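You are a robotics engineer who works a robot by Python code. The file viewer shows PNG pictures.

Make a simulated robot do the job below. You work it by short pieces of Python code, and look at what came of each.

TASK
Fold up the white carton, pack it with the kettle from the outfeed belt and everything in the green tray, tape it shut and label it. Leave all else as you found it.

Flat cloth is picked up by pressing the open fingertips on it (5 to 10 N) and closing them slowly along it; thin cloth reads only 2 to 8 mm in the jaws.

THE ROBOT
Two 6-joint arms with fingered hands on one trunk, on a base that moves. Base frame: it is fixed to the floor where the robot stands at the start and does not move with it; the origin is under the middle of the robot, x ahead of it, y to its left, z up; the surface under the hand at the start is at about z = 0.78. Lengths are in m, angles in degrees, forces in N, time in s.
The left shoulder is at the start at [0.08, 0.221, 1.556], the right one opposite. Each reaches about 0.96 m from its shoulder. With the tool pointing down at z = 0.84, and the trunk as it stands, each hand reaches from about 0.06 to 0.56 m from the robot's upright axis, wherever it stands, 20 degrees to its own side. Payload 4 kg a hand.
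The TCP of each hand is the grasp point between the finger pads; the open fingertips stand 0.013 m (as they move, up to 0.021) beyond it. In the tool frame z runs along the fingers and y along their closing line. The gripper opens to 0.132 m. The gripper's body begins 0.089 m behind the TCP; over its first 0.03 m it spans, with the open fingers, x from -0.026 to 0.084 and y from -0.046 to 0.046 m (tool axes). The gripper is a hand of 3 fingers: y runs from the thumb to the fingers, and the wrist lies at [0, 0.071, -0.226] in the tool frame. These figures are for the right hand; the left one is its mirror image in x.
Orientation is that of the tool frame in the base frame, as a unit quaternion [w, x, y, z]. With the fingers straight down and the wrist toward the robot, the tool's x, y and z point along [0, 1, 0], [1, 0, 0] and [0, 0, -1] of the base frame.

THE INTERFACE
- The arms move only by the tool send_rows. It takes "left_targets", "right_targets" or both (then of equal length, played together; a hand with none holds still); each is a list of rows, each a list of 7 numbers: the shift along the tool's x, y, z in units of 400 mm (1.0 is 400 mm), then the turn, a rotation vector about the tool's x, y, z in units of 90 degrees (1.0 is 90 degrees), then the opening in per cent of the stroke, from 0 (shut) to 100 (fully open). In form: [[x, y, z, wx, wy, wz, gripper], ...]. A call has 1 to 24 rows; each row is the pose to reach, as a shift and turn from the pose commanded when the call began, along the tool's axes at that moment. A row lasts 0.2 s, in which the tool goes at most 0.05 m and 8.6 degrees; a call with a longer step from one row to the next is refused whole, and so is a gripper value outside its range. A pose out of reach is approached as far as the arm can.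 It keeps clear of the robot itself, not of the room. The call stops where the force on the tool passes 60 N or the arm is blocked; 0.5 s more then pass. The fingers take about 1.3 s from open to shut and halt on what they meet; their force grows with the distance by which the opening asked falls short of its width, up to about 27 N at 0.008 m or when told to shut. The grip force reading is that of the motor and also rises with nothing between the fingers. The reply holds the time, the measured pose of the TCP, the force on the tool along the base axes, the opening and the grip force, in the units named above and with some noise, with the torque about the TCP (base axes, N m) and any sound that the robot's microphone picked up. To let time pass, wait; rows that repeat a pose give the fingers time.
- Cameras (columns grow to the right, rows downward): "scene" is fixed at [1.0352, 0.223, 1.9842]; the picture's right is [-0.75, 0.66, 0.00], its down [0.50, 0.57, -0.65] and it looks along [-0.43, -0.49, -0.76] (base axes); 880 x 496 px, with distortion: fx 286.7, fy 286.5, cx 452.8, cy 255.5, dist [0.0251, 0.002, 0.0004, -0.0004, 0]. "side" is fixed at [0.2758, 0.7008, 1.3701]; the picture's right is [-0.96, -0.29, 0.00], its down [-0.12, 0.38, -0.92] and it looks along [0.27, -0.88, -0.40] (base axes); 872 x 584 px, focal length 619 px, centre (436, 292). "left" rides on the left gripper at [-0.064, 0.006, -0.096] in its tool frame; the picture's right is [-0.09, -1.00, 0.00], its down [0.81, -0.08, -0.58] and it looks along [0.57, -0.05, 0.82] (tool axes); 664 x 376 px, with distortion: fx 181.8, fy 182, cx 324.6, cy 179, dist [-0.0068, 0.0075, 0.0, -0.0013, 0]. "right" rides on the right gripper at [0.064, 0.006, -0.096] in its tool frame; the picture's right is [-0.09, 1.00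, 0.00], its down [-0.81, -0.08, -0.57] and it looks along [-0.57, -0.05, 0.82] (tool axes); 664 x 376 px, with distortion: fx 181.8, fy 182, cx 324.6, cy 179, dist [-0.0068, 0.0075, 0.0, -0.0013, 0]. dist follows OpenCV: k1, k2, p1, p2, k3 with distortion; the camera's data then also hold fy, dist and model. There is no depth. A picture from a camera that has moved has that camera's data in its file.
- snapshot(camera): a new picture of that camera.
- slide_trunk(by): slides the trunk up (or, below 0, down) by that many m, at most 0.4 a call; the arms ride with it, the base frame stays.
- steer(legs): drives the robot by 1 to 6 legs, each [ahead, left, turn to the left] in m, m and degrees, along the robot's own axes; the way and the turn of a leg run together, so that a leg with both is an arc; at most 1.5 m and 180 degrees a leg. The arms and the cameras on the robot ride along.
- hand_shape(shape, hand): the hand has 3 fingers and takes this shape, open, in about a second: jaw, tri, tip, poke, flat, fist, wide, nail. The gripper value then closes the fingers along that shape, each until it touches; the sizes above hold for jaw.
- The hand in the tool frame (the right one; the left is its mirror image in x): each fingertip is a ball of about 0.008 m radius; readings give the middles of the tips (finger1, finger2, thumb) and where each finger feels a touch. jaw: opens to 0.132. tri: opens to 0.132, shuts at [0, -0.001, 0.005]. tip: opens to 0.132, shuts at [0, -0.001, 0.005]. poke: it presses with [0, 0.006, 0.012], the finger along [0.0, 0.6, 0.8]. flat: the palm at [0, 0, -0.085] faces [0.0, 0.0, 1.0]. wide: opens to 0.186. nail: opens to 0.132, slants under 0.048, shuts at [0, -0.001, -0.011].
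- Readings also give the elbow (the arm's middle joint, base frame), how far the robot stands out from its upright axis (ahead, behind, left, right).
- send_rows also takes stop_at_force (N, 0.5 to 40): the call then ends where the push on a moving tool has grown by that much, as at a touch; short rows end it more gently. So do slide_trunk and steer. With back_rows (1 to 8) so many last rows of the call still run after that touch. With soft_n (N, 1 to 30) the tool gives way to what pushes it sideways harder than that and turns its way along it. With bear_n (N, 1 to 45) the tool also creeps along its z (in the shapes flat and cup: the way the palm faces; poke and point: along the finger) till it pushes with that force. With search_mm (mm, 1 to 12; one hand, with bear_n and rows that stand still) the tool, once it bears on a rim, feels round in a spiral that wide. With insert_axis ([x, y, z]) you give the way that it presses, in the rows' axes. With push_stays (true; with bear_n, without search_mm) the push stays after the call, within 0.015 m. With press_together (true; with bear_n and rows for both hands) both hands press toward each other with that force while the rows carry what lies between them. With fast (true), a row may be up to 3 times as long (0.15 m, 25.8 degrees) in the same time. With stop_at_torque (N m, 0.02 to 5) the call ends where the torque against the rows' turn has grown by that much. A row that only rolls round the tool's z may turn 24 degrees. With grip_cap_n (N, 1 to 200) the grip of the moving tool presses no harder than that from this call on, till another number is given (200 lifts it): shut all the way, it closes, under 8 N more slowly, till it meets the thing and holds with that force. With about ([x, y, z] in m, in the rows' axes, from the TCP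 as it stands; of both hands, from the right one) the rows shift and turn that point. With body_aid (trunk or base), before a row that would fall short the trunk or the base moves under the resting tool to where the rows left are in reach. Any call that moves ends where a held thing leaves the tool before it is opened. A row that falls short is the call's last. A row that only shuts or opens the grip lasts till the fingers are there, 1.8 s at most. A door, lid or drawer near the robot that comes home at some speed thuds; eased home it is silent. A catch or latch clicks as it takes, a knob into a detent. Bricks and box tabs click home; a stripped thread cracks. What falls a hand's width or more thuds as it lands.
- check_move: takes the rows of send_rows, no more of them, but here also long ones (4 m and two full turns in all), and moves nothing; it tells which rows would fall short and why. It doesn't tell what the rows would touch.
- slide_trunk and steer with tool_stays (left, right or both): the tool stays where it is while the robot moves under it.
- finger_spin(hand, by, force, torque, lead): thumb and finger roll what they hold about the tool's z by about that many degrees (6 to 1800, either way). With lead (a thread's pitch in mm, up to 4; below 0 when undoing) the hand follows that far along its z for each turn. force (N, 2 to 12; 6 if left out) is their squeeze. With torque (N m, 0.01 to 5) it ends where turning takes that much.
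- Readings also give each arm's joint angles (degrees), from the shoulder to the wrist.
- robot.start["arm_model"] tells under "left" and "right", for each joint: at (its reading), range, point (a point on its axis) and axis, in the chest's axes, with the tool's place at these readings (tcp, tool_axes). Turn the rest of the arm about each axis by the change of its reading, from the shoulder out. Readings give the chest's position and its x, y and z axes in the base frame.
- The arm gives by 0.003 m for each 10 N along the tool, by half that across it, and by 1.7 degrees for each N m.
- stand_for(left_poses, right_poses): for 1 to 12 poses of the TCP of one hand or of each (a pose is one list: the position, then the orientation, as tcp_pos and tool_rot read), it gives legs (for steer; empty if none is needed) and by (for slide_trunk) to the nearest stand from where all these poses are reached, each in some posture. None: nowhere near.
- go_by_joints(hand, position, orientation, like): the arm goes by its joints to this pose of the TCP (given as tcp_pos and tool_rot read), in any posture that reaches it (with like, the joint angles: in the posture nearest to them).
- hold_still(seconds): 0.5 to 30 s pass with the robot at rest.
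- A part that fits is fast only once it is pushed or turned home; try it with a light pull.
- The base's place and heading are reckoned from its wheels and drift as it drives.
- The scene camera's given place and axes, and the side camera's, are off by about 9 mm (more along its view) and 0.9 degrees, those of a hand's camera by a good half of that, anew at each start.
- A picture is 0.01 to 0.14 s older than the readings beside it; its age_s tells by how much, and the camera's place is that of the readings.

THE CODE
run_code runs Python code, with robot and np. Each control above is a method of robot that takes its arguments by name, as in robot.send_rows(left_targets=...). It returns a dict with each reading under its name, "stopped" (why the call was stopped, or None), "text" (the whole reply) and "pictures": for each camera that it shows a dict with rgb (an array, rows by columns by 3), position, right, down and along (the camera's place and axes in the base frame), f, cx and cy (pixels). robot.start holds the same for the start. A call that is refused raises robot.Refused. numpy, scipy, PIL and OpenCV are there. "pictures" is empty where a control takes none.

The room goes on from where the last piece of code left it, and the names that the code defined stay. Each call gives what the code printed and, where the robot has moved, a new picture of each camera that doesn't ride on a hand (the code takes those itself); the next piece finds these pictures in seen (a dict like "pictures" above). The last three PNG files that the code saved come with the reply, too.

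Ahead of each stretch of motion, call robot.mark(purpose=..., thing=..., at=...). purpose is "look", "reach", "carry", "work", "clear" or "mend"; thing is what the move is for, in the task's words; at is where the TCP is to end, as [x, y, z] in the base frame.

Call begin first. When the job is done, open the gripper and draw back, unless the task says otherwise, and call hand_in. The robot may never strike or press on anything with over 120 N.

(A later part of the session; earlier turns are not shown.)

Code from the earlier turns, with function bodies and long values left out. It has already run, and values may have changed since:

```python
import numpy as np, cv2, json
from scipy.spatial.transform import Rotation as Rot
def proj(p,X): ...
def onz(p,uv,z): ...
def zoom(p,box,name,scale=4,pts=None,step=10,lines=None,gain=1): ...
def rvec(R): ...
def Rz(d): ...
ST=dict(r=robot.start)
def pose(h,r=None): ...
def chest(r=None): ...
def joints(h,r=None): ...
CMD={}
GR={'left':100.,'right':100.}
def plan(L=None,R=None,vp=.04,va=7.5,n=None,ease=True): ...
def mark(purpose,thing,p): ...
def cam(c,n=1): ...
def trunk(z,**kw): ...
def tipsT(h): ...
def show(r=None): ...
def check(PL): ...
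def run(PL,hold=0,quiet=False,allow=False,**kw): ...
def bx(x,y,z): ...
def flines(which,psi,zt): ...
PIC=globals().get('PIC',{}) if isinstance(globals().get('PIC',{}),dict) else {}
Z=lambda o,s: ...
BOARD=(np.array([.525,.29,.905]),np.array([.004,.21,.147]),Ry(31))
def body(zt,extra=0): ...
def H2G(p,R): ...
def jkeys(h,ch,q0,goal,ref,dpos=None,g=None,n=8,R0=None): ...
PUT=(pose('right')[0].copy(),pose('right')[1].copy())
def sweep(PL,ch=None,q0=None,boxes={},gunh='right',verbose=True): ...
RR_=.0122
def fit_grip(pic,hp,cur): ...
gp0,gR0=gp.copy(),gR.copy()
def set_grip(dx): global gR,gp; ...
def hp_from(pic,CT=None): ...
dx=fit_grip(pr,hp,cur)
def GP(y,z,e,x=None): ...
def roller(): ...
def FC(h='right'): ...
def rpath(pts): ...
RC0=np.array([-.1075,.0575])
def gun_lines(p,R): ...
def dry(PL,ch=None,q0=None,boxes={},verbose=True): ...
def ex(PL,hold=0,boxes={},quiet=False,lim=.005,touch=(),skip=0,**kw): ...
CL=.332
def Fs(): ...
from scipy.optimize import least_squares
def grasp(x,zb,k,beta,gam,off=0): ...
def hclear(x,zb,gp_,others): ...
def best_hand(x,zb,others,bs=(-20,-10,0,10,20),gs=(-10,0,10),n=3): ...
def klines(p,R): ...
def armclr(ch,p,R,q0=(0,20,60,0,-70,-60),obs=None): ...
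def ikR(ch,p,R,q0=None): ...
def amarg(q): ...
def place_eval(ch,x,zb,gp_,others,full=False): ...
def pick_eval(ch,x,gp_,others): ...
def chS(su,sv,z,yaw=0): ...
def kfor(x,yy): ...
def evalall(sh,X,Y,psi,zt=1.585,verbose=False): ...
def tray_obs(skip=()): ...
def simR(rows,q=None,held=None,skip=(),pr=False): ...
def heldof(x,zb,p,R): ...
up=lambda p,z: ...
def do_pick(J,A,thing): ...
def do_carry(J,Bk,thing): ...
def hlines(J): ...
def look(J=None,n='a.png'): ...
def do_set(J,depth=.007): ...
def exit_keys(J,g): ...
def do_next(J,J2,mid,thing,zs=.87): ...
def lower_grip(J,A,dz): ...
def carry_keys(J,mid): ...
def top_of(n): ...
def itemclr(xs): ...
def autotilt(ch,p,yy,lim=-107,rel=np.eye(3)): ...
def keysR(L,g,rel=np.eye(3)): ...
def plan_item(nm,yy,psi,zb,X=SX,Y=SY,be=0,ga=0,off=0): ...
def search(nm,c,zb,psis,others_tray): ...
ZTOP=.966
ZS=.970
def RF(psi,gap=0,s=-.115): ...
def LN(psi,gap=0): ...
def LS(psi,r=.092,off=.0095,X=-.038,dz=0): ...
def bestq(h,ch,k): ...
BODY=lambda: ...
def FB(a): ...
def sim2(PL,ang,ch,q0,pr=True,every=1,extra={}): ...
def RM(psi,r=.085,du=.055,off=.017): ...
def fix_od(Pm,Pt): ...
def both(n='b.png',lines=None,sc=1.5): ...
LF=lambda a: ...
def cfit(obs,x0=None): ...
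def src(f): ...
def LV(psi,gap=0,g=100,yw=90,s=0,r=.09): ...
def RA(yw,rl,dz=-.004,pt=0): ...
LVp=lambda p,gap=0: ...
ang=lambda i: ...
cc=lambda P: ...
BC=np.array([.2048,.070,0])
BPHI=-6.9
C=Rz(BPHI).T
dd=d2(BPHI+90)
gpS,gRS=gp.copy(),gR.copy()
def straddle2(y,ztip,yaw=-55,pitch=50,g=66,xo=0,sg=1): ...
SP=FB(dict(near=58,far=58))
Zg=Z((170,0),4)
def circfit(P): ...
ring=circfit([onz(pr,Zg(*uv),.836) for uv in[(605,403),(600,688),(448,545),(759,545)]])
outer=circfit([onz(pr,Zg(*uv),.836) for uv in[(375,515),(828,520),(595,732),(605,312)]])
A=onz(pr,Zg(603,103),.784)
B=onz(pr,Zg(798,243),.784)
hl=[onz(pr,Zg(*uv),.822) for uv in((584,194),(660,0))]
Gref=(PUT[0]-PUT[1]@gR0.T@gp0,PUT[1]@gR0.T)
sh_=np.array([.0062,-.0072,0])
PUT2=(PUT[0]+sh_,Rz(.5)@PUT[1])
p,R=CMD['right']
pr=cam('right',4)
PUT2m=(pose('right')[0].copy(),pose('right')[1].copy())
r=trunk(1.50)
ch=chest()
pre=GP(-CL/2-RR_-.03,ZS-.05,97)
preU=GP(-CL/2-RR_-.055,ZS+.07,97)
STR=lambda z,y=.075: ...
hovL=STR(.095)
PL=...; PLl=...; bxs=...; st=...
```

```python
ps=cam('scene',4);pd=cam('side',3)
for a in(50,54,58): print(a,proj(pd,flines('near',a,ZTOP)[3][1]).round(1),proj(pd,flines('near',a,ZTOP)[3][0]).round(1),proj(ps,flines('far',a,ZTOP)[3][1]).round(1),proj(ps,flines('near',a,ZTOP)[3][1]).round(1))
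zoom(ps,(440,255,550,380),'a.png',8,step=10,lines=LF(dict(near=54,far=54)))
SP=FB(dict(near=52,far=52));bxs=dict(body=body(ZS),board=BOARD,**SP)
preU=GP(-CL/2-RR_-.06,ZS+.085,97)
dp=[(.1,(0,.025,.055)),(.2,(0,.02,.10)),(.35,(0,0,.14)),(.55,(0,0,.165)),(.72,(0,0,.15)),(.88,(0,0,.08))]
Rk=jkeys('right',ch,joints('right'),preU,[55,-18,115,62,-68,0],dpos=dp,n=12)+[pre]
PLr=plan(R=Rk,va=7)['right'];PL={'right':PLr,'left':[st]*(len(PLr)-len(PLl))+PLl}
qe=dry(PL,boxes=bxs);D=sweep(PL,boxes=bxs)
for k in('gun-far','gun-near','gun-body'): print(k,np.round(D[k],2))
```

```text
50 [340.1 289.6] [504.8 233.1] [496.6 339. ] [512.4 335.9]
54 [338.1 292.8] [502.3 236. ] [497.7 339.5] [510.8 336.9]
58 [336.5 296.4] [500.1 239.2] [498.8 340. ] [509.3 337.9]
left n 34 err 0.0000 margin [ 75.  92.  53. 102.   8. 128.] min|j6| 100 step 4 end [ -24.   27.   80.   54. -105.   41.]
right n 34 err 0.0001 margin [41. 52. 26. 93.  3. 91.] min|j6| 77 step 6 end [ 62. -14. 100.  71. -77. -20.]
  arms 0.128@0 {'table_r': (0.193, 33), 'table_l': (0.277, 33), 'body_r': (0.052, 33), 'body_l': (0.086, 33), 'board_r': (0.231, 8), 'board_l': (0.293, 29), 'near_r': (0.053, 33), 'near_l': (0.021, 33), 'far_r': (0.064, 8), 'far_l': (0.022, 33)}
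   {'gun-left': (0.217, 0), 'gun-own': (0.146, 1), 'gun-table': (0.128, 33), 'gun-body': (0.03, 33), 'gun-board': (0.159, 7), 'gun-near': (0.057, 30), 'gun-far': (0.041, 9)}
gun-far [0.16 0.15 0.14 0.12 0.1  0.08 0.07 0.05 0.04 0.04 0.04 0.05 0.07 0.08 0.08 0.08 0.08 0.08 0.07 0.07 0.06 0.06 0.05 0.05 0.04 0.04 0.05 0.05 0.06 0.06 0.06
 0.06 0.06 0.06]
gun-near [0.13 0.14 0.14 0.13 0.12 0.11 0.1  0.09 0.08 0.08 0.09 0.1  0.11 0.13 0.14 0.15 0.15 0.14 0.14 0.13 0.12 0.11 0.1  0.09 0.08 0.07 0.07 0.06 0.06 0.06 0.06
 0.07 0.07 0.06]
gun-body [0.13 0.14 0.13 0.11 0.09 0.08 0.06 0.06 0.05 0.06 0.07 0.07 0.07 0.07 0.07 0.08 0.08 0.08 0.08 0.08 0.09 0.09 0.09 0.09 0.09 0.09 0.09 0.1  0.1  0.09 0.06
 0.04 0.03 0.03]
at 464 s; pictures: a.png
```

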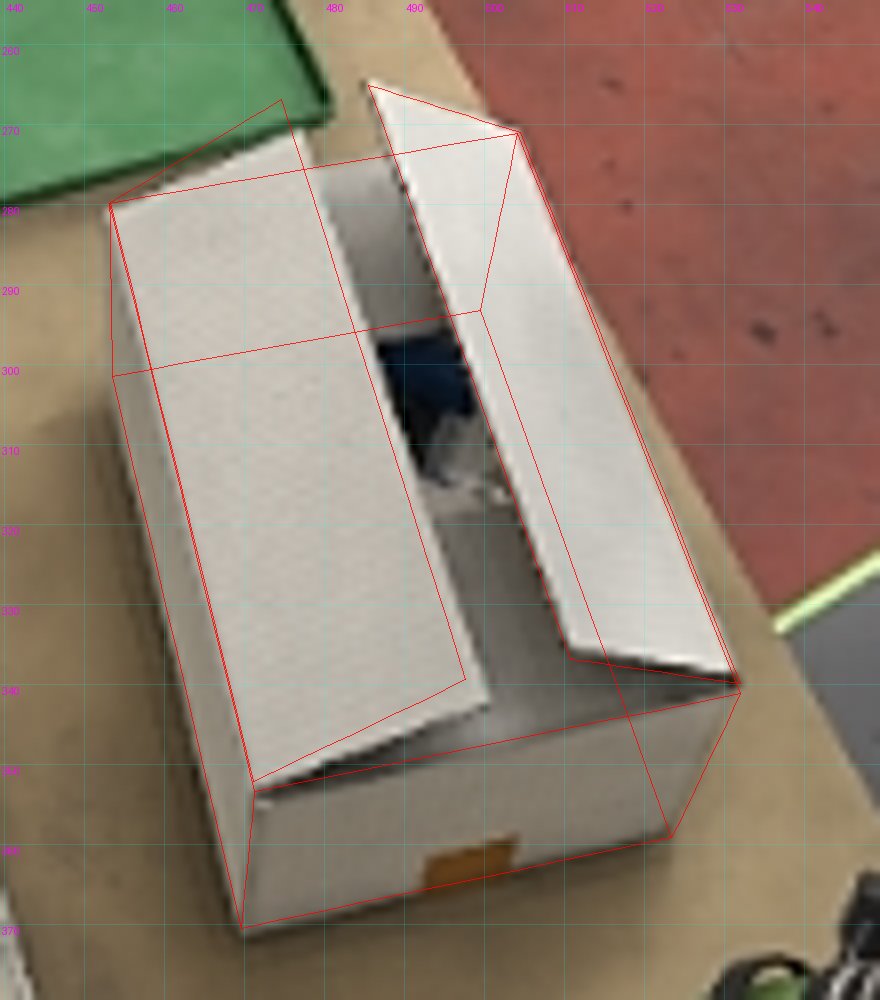

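```python
GS=76
STR=lambda z,y=.075:straddle2(y,ZS+z,-47,47,g=GS,sg=-1)
hovL=STR(.092)
Lk=jkeys('left',ch,joints('left'),hovL,[-24,26,80,54,-103,40],dpos=[(.3,(0,0,.03)),(.7,(0,0,.05))],n=6,g=(66,GS))
PLl=plan(L=Lk)['left'];PL={'right':PLr,'left':[st]*(len(PLr)-len(PLl))+PLl}
SP=FB(dict(near=53,far=66));bxs=dict(body=body(ZS),board=BOARD,**SP)
D=sweep(PL,boxes=bxs);assert min(D['gun-far']+D['gun-near'])>.035
mark('carry','tape gun',pre[0])
r=ex(PL,boxes=bxs)
ps=cam('scene',3);pr=cam('right',4);pl=cam('left',3);PIC['grip1b']=pr
G=H2G(*pose('right'));LNs=LF(dict(near=53,far=67))
zoom(pr,(210,0,450,270),'a.png',4,step=20,gain=1.3)
zoom(PIC['grip1'],(210,0,450,270),'b.png',4,step=20,gain=1.3)
both('c.png',LNs+gun_lines(*G))
```

```text
{'gun-left': (0.217, 0), 'gun-own': (0.146, 1), 'gun-table': (0.128, 33), 'gun-body': (0.03, 33), 'gun-board': (0.159, 7), 'gun-near': (0.057, 30), 'gun-far': (0.052, 30)}
left n 34 err 0.0000 margin [ 75.  92.  53. 102.   8. 128.] min|j6| 100 step 4 end [ -24.   27.   80.   54. -104.   41.]
right n 34 err 0.0001 margin [41. 52. 26. 93.  3. 91.] min|j6| 77 step 6 end [ 62. -14. 100.  71. -77. -20.]
  arms 0.128@0 {'table_r': (0.193, 33), 'table_l': (0.274, 33), 'body_r': (0.052, 33), 'body_l': (0.083, 33), 'board_r': (0.231, 8), 'board_l': (0.289, 29), 'near_r': (0.052, 33), 'near_l': (0.022, 33), 'far_r': (0.067, 33), 'far_l': (0.049, 33)}
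left [0.212 0.141 1.069] z [ 0.4  -0.55 -0.73] y [0.85 0.52 0.08] F [-0.2 -0.3 -0.5]  T [-0.01  0.04  0.01] w 0.0992 gf 0.1 q [ -24.   26.   81.   54. -104.   41.]
right [ 0.162 -0.207  1.016] z [ 0.98 -0.16 -0.06] y [-0.12 -0.88  0.46] F [ 0.6  0.2 -3. ]  T [-0.02  0.01  0.01] w 0.1044 gf 26.9 q [ 62. -15. 101.  70. -77. -19.]
t 473.5 ['right_touch: [[0.0099, 0.0546, 0.0059], [-0.0109, 0.0543, 0.0059], [-0.0006, -0.0519, 0.005]]']
at 474 s; pictures: scene, side, a.png, b.png, c.png
```

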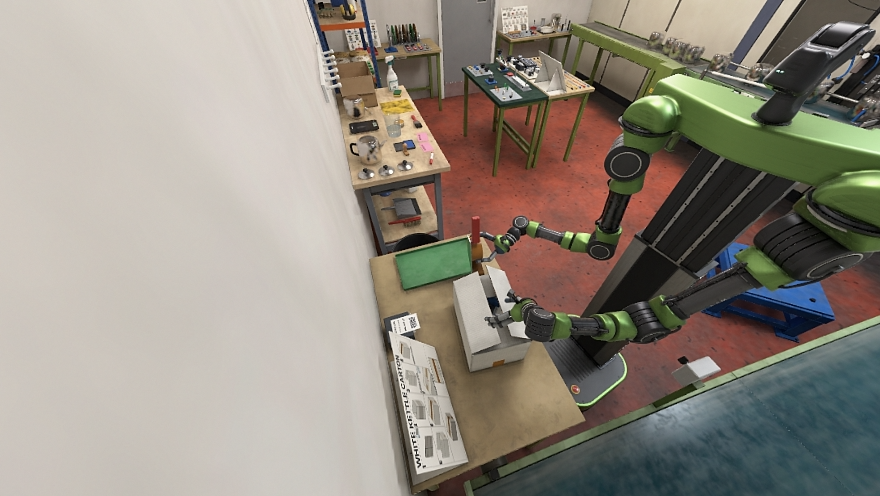

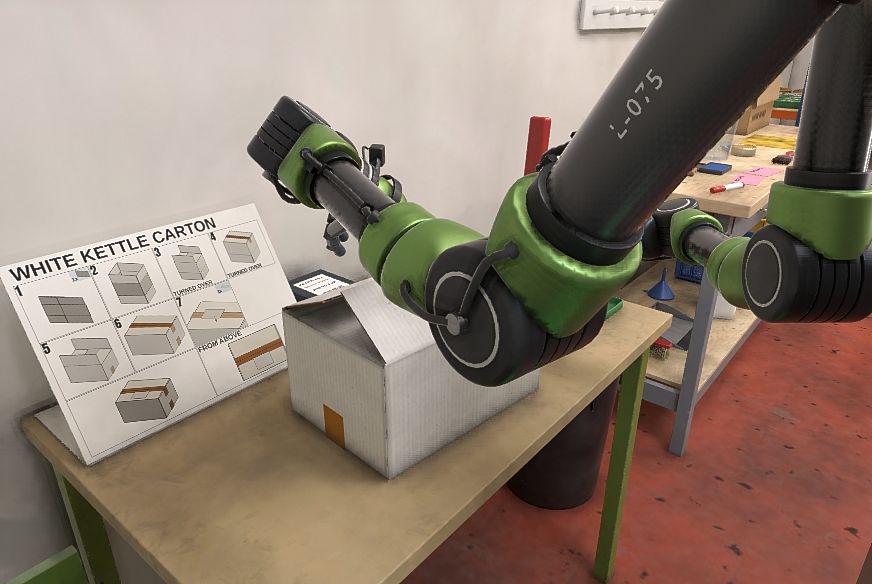

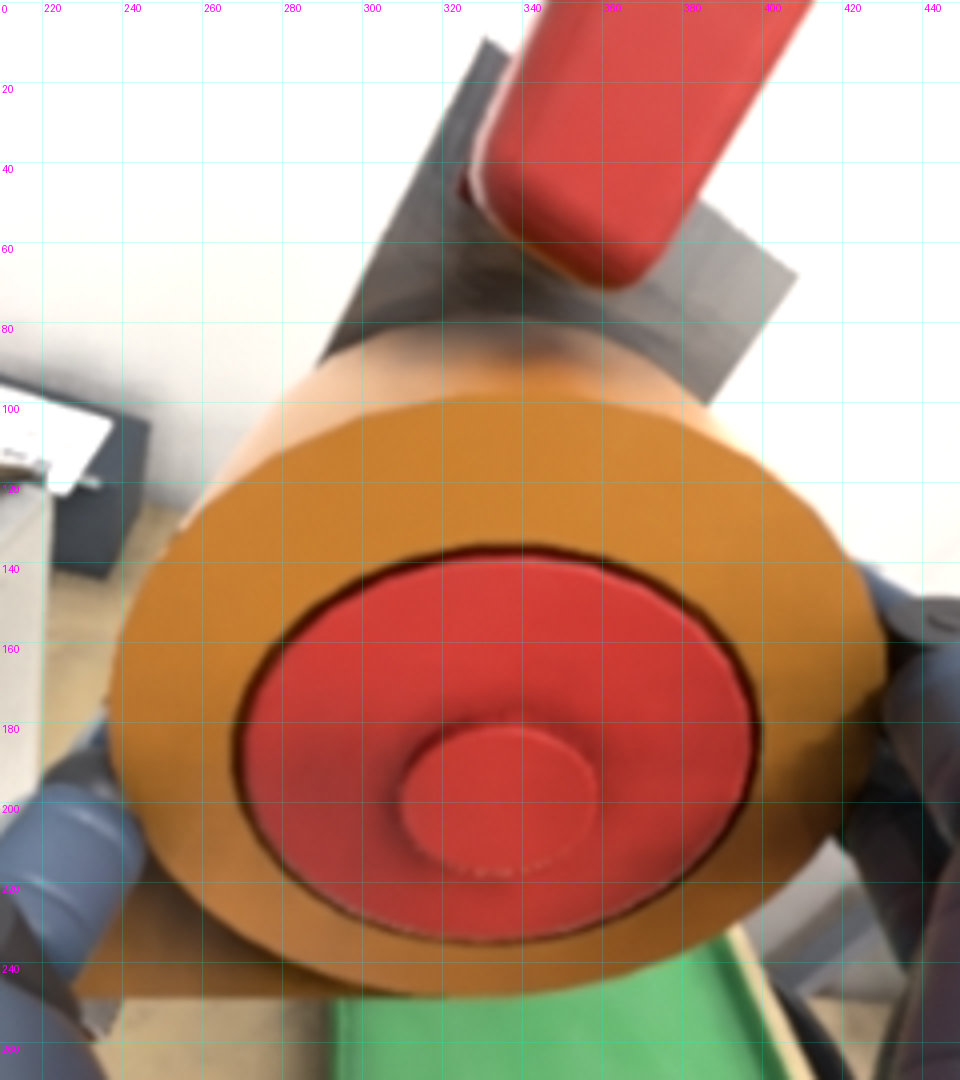

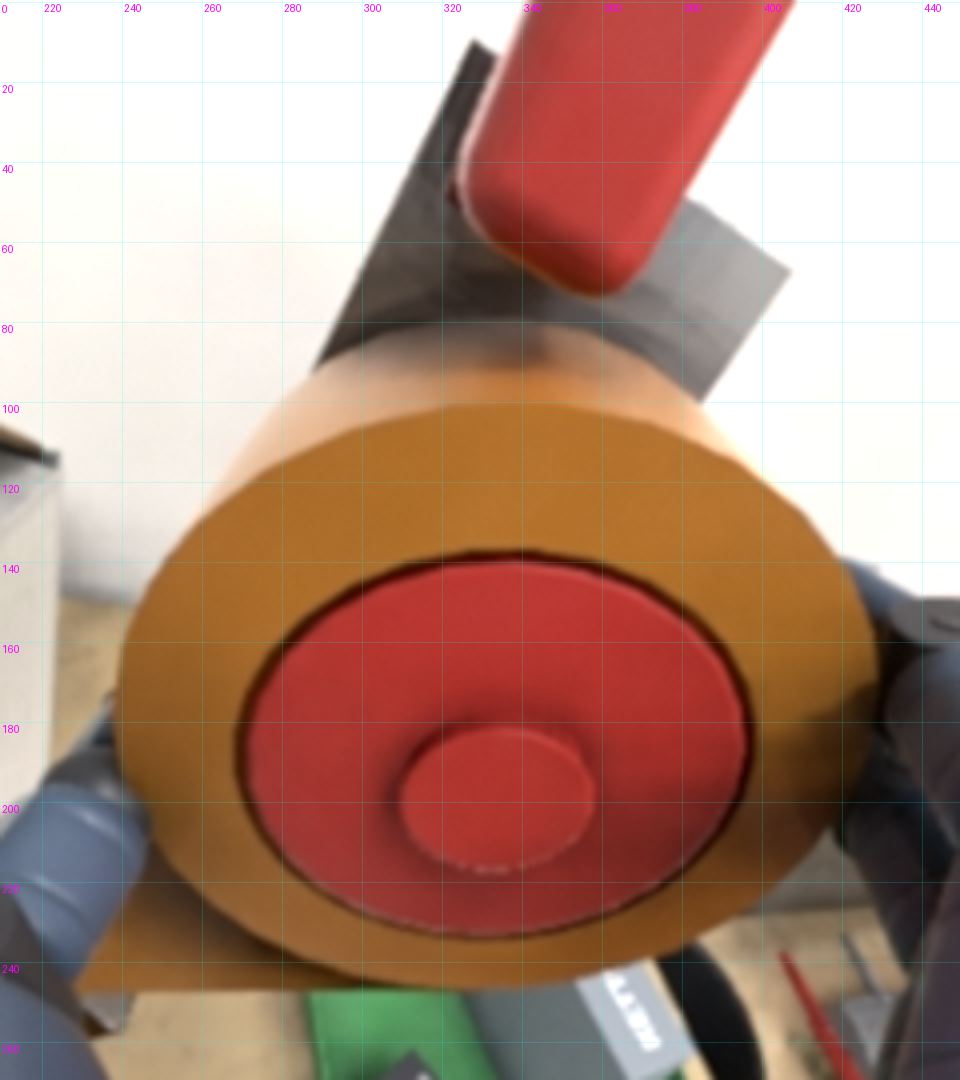

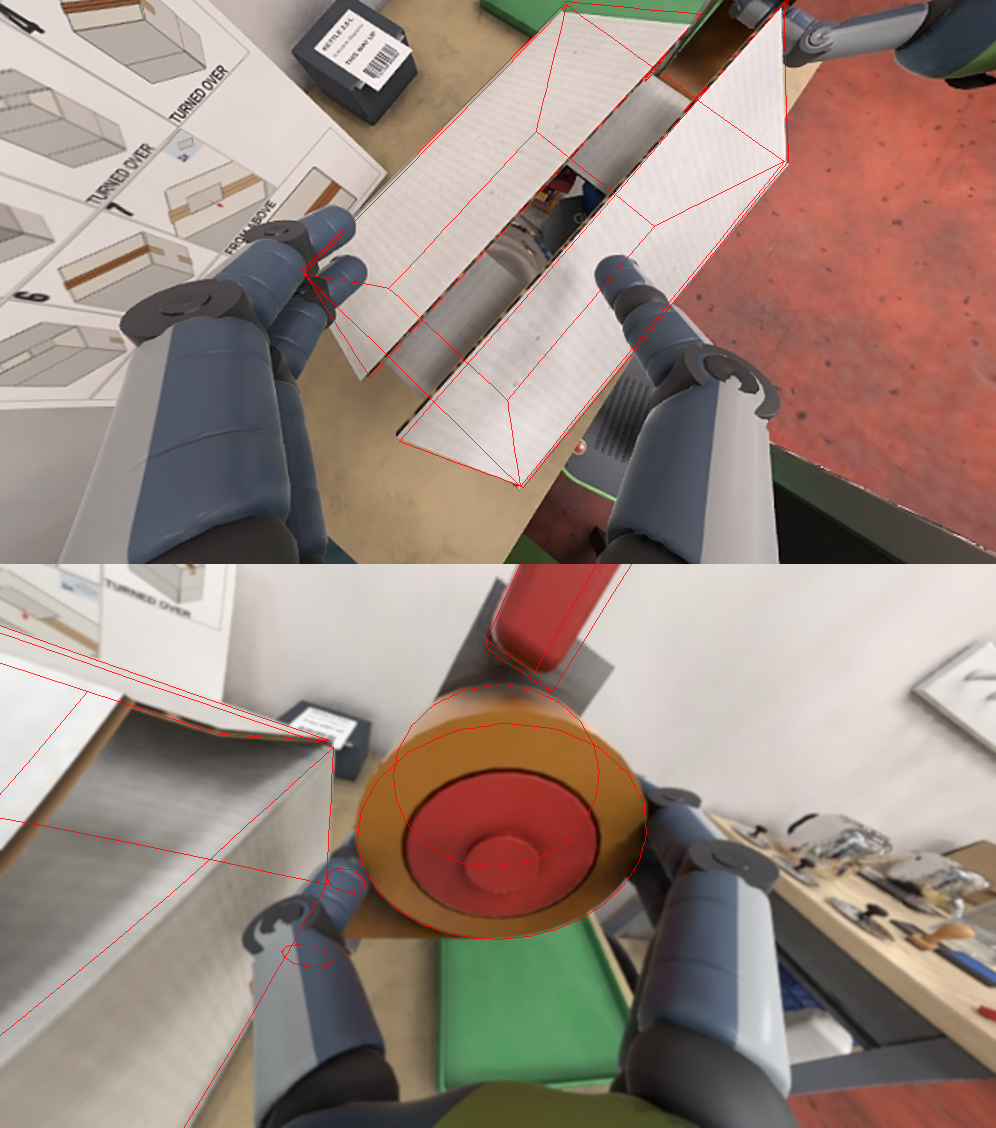

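```python
zz=Z((210,0),4)
cur2=[(484,37),(798,275),(110,1040),(512,548),(485,942),(236,757),(759,740),(525,393),(480,997),(888,665),(107,715),(505,314),(72,998)]
hp=hp_from(pr);print('old dx',dx.round(2));dx2=fit_grip(pr,hp,cur2);set_grip(dx2)
G=H2G(*CMD['right']);print('roller',(C@(G[0]-BC)).round(4),'k',(C@G[1][:,2]).round(3),'a',(C@G[1][:,0]).round(3),roller())
print('left tips',((tipsT('left')-BC)@Rz(BPHI)).round(4))
mark('work','top major flaps of the white carton',STR(.003)[0])
PL={'left':[STR(z) for z in (.083,.068,.053,.039,.027,.017,.010,.006)],'right':[(*GP(y,ZS-.052,97),60) for y in np.linspace(-.207,-.192,8)]}
r=ex(PL,hold=2,boxes=dict(body=body(ZS)),touch=('body_l',))
print('left tips',((tipsT('left')-BC)@Rz(BPHI)).round(4),roller(),FC(),FC('left'))
G=H2G(*pose('right'));LNs=LF(dict(near=90,far=90))
both('c.png',LNs+gun_lines(*G))
pl=cam('left',4);zoom(pl,(330,0,664,200),'a.png',4,step=0,lines=LNs+gun_lines(*G))
ps=cam('scene',3);zoom(ps,(430,205,560,380),'b.png',6,step=0,lines=LNs+gun_lines(*G))
```

```text
old dx [-1.09 -0.67  0.09  0.7  -2.16 -0.45]
[-0.28 -0.67 -1.38  1.23 -2.93  0.61] [-0.2 -0.4  0.1  0.  -0.1 -0.6 -0.2  0.3  0.4  0.1 -0.1 -0.1 -0.2 -0.1  0.9  0.4 -0.  -0.1 -0.1]
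roller [-0.005 -0.206  0.922] k [-1.    -0.001  0.015] a [-0.015  0.141 -0.99 ] [-0.007 -0.208  0.921]
left tips [[ 0.052  0.097  1.078]
 [ 0.042  0.111  1.061]
 [-0.045  0.033  1.061]]
left n 8 err 0.0002 margin [ 83.  92.  64. 110.  11. 132.] min|j6| 96 step 3 end [-24.  26.  66.  53. -96.  29.]
right n 8 err 0.0002 margin [ 46.  50.  45.  93.  40. 151.] min|j6| 73 step 2 end [ 58. -16. 101.  71. -73. -21.]
  arms 0.221@7 {'table_l': (0.188, 7), 'table_r': (0.188, 1), 'body_l': (-0.003, 7), 'body_r': (0.036, 7)}
left [0.215 0.142 0.985] z [ 0.41 -0.55 -0.73] y [0.85 0.52 0.08] F [ 1.1 -1.3  8.5] Fm [ 0.79 -0.54  8.63] T [-0.09  0.05  0.16] w 0.0979 gf 0.0 q [-24.  25.  68.  52. -96.  30.]
right [ 0.165 -0.19   1.015] z [ 0.99 -0.17 -0.04] y [-0.13 -0.87  0.48] F [ 0.6  1.1 -4.2] Fm [-0.33  0.24 -4.24] T [-0.01  0.04  0.02] w 0.1044 gf 27.1 q [ 59. -16. 101.  71. -74. -21.]
t 476.1 ['left_touch: [-, [0.0164, 0.0614, 0.0131], [0.0055, -0.0644, 0.0122]]', 'right_touch: [[0.0095, 0.0545, 0.0055], [-0.0105, 0.0541, 0.0055], [-0.001, -0.0512, 0.0052]]']
left tips [[ 0.054  0.098  0.993]
 [ 0.044  0.113  0.978]
 [-0.042  0.034  0.977]] [-0.004 -0.193  0.919] [-0.36  0.2  -4.24] [ 0.85 -0.44  8.63]
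at 476 s; pictures: scene, side, c.png, a.png, b.png
```

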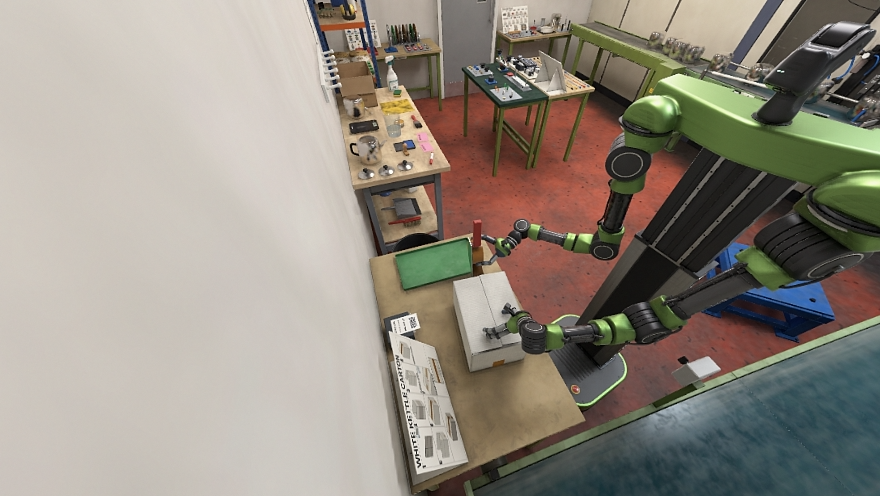

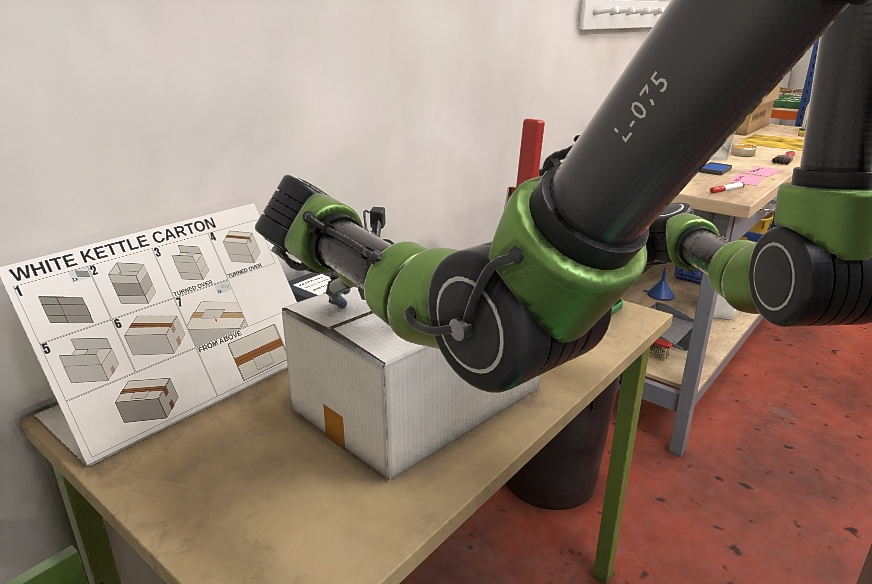

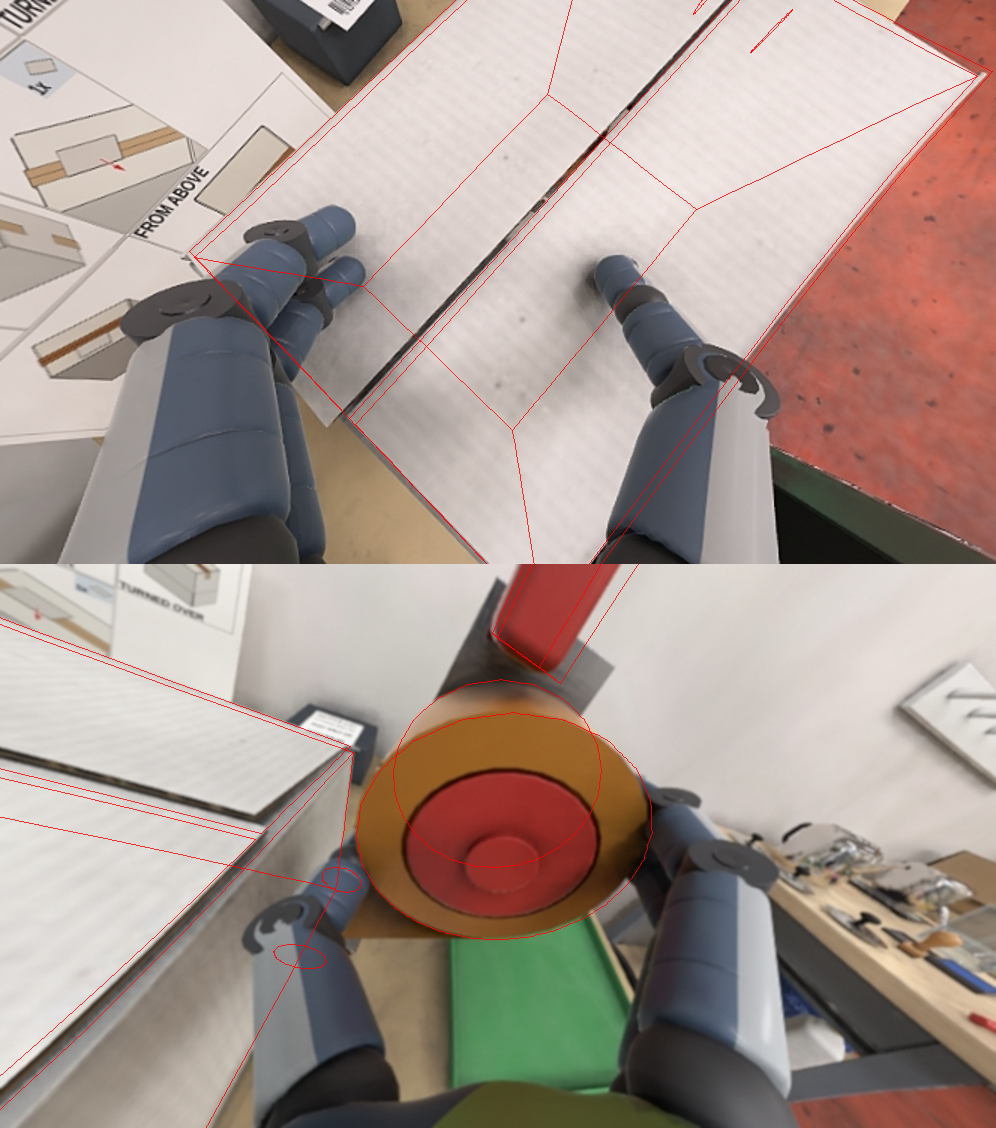

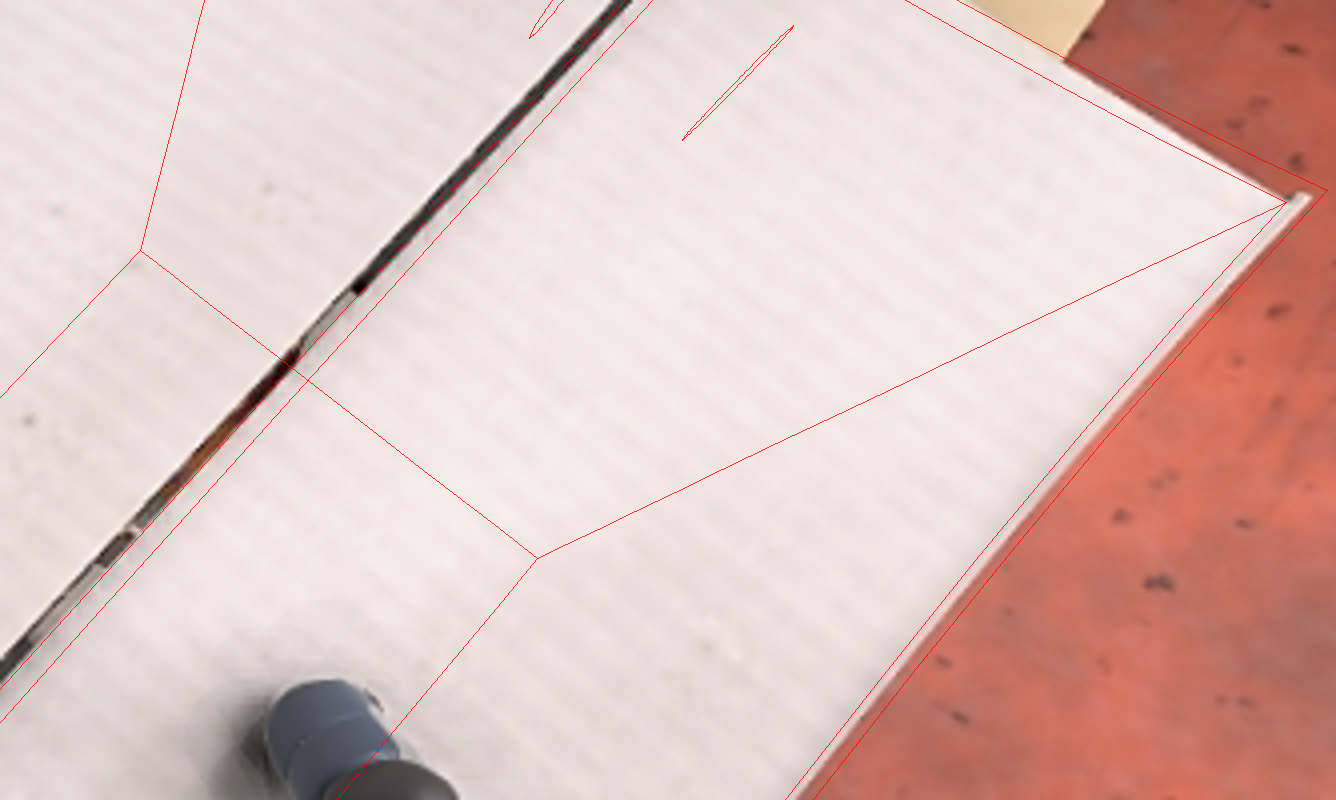

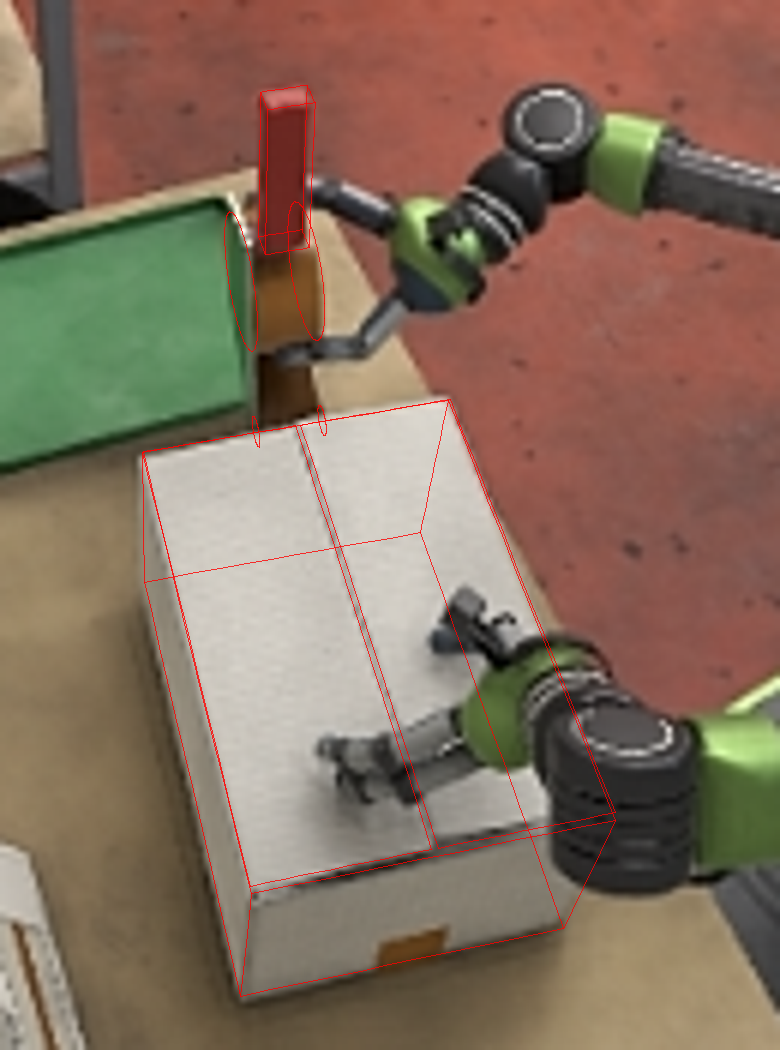

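```python
def STR2(z,a=2.):
    p,R,g=STR(z);c=bx(0,.075,ZS+z);Q=Rot.from_rotvec(dd*np.radians(a)).as_matrix();return (c+Q@(p-c),Q@R,g)
XS=0.0;z0=ZS-.054
mark('work','tape on the top seam',GP(-.176,z0,97)[0])
PL={'left':[STR2(.004,1),STR2(.002),STR2(.001),STR2(.001)],'right':[(*GP(y,z0,97),60) for y in(-.186,-.181,-.178,-.1765)]}
r=ex(PL,hold=2,boxes=dict(body=body(ZS)),touch=('body_l',),quiet=True);show(r)
print(roller(),FC(),FC('left'))
G=H2G(*pose('right'));both('c.png',LNs+gun_lines(*G))
```

```text
left [0.215 0.142 0.981] z [ 0.38 -0.55 -0.75] y [0.85 0.52 0.06] F [0.4 0.9 9.2] Fm [ 0.    0.48 10.77] T [0.05 0.01 0.09] w 0.1012 gf 0.1 q [-24.  26.  66.  53. -97.  31.]
right [ 0.169 -0.176  1.012] z [ 0.99 -0.17 -0.04] y [-0.13 -0.86  0.49] F [-0.3 -3.  -3.9] Fm [-0.42 -2.89 -3.7 ] T [-0.29  0.07  0.02] w 0.1044 gf 27.2 q [ 56. -17. 102.  71. -70. -21.]
t 477.6 ['left_touch: [-, [0.0158, 0.0622, 0.0144], [0.0043, -0.0672, 0.0131]]', 'right_touch: [[0.0104, 0.0554, 0.0062], [-0.0107, 0.0543, 0.006], [-0.0014, -0.0504, 0.0049]]']
[-0.002 -0.18   0.915] [-0.07 -2.92 -3.7 ] [-0.06  0.48 10.77]
at 478 s; pictures: scene, side, c.png
```

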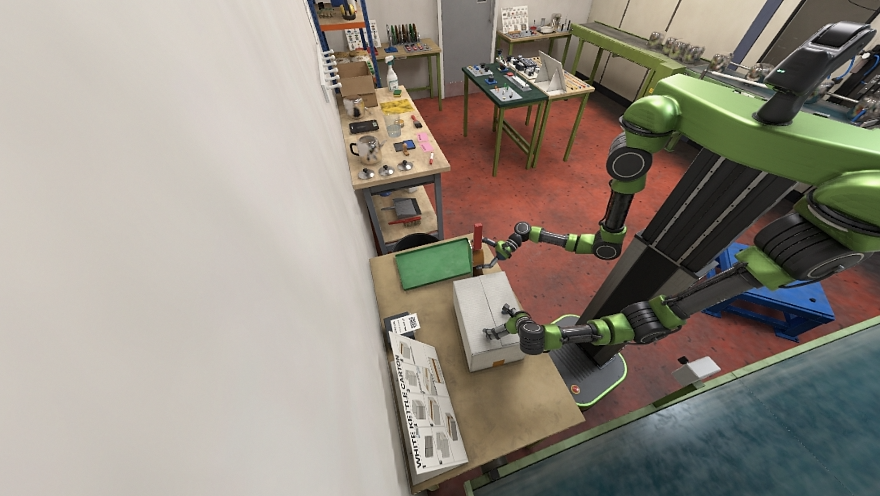

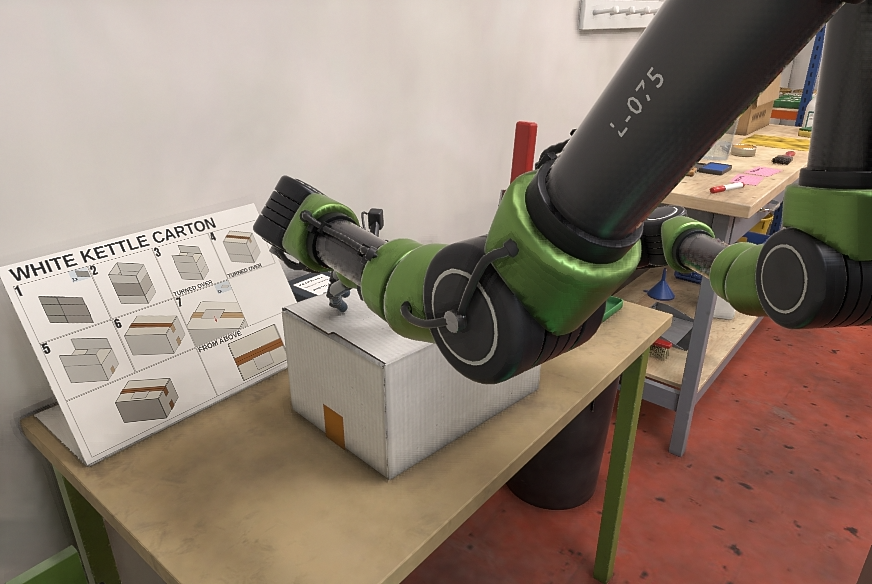

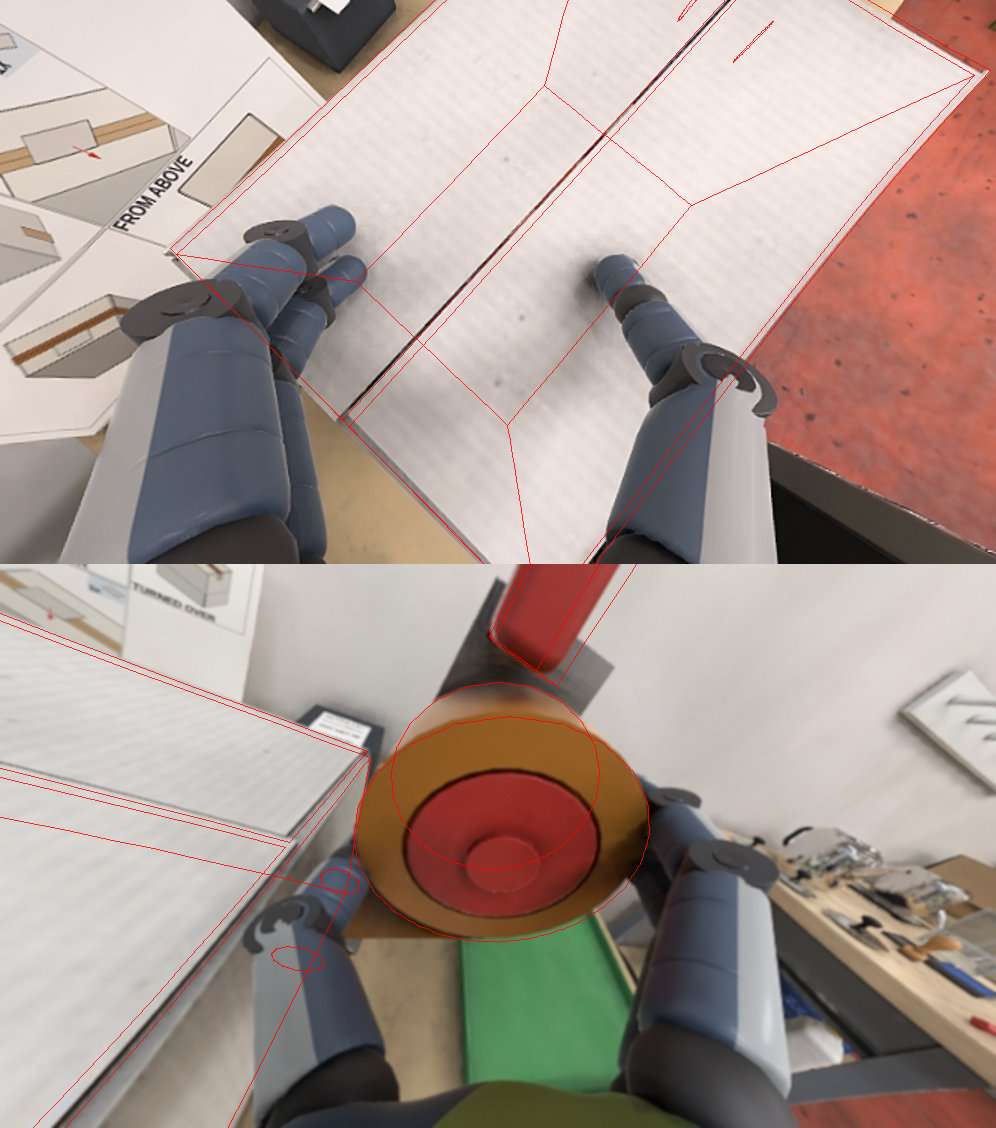

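```python
x0=.001;yw=-.1735;zt=ZS+RR_-.004;zc=ZS-.002;rc=zt-zc
pts=[(-.1745,z0,97,x0),(yw,z0+.001,97,x0)]+[(yw,z,97,x0) for z in (z0+.009,z0+.022,z0+.036,zc-.002)]
for a in (25,55,85): pts.append((yw+rc-rc*np.cos(np.radians(a)),zc+(rc+.001)*np.sin(np.radians(a)),96,x0))
pts+=[(-.150,zt,95,x0),(-.135,zt,94,x0),(-.122,zt,93,x0)]
PL={'right':rpath(pts)};n=len(pts);PL['left']=[STR2(.0005)]*n
mark('work','tape on the top seam',PL['right'][-1][0])
r=ex(PL,hold=2,quiet=True);show(r)
print(roller(),FC(),FC('left'))
ps=cam('scene',4);G=H2G(*pose('right'))
zoom(ps,(440,215,540,330),'a.png',9,step=0)
both('c.png')
```

```text
left [0.215 0.142 0.981] z [ 0.38 -0.55 -0.74] y [0.85 0.52 0.06] F [0.9 0.1 9. ] Fm [-0.28 -0.28  9.49] T [ 0.02 -0.06  0.  ] w 0.1014 gf 0.1 q [-24.  26.  66.  53. -97.  31.]
right [ 0.177 -0.114  1.08 ] z [ 0.99 -0.17 -0.04] y [-0.12 -0.83  0.54] F [-0.   0.3 -5. ] Fm [ 0.02  0.02 -4.1 ] T [-0.01  0.04 -0.01] w 0.1045 gf 27.3 q [ 44. -24. 118.  62. -62.  -7.]
t 481.3 ['left_touch: [-, [0.0156, 0.0622, 0.0138], [0.0055, -0.0666, 0.013]]', 'right_touch: [[0.0101, 0.0543, 0.0067], [-0.0111, 0.0539, 0.0057], [-0.0013, -0.0512, 0.0051]]', 'heard: rip']
[-0.002 -0.123  0.979] [ 0.02  0.02 -4.1 ] [-0.24 -0.31  9.49]
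at 481 s; pictures: scene, side, a.png, c.png
```

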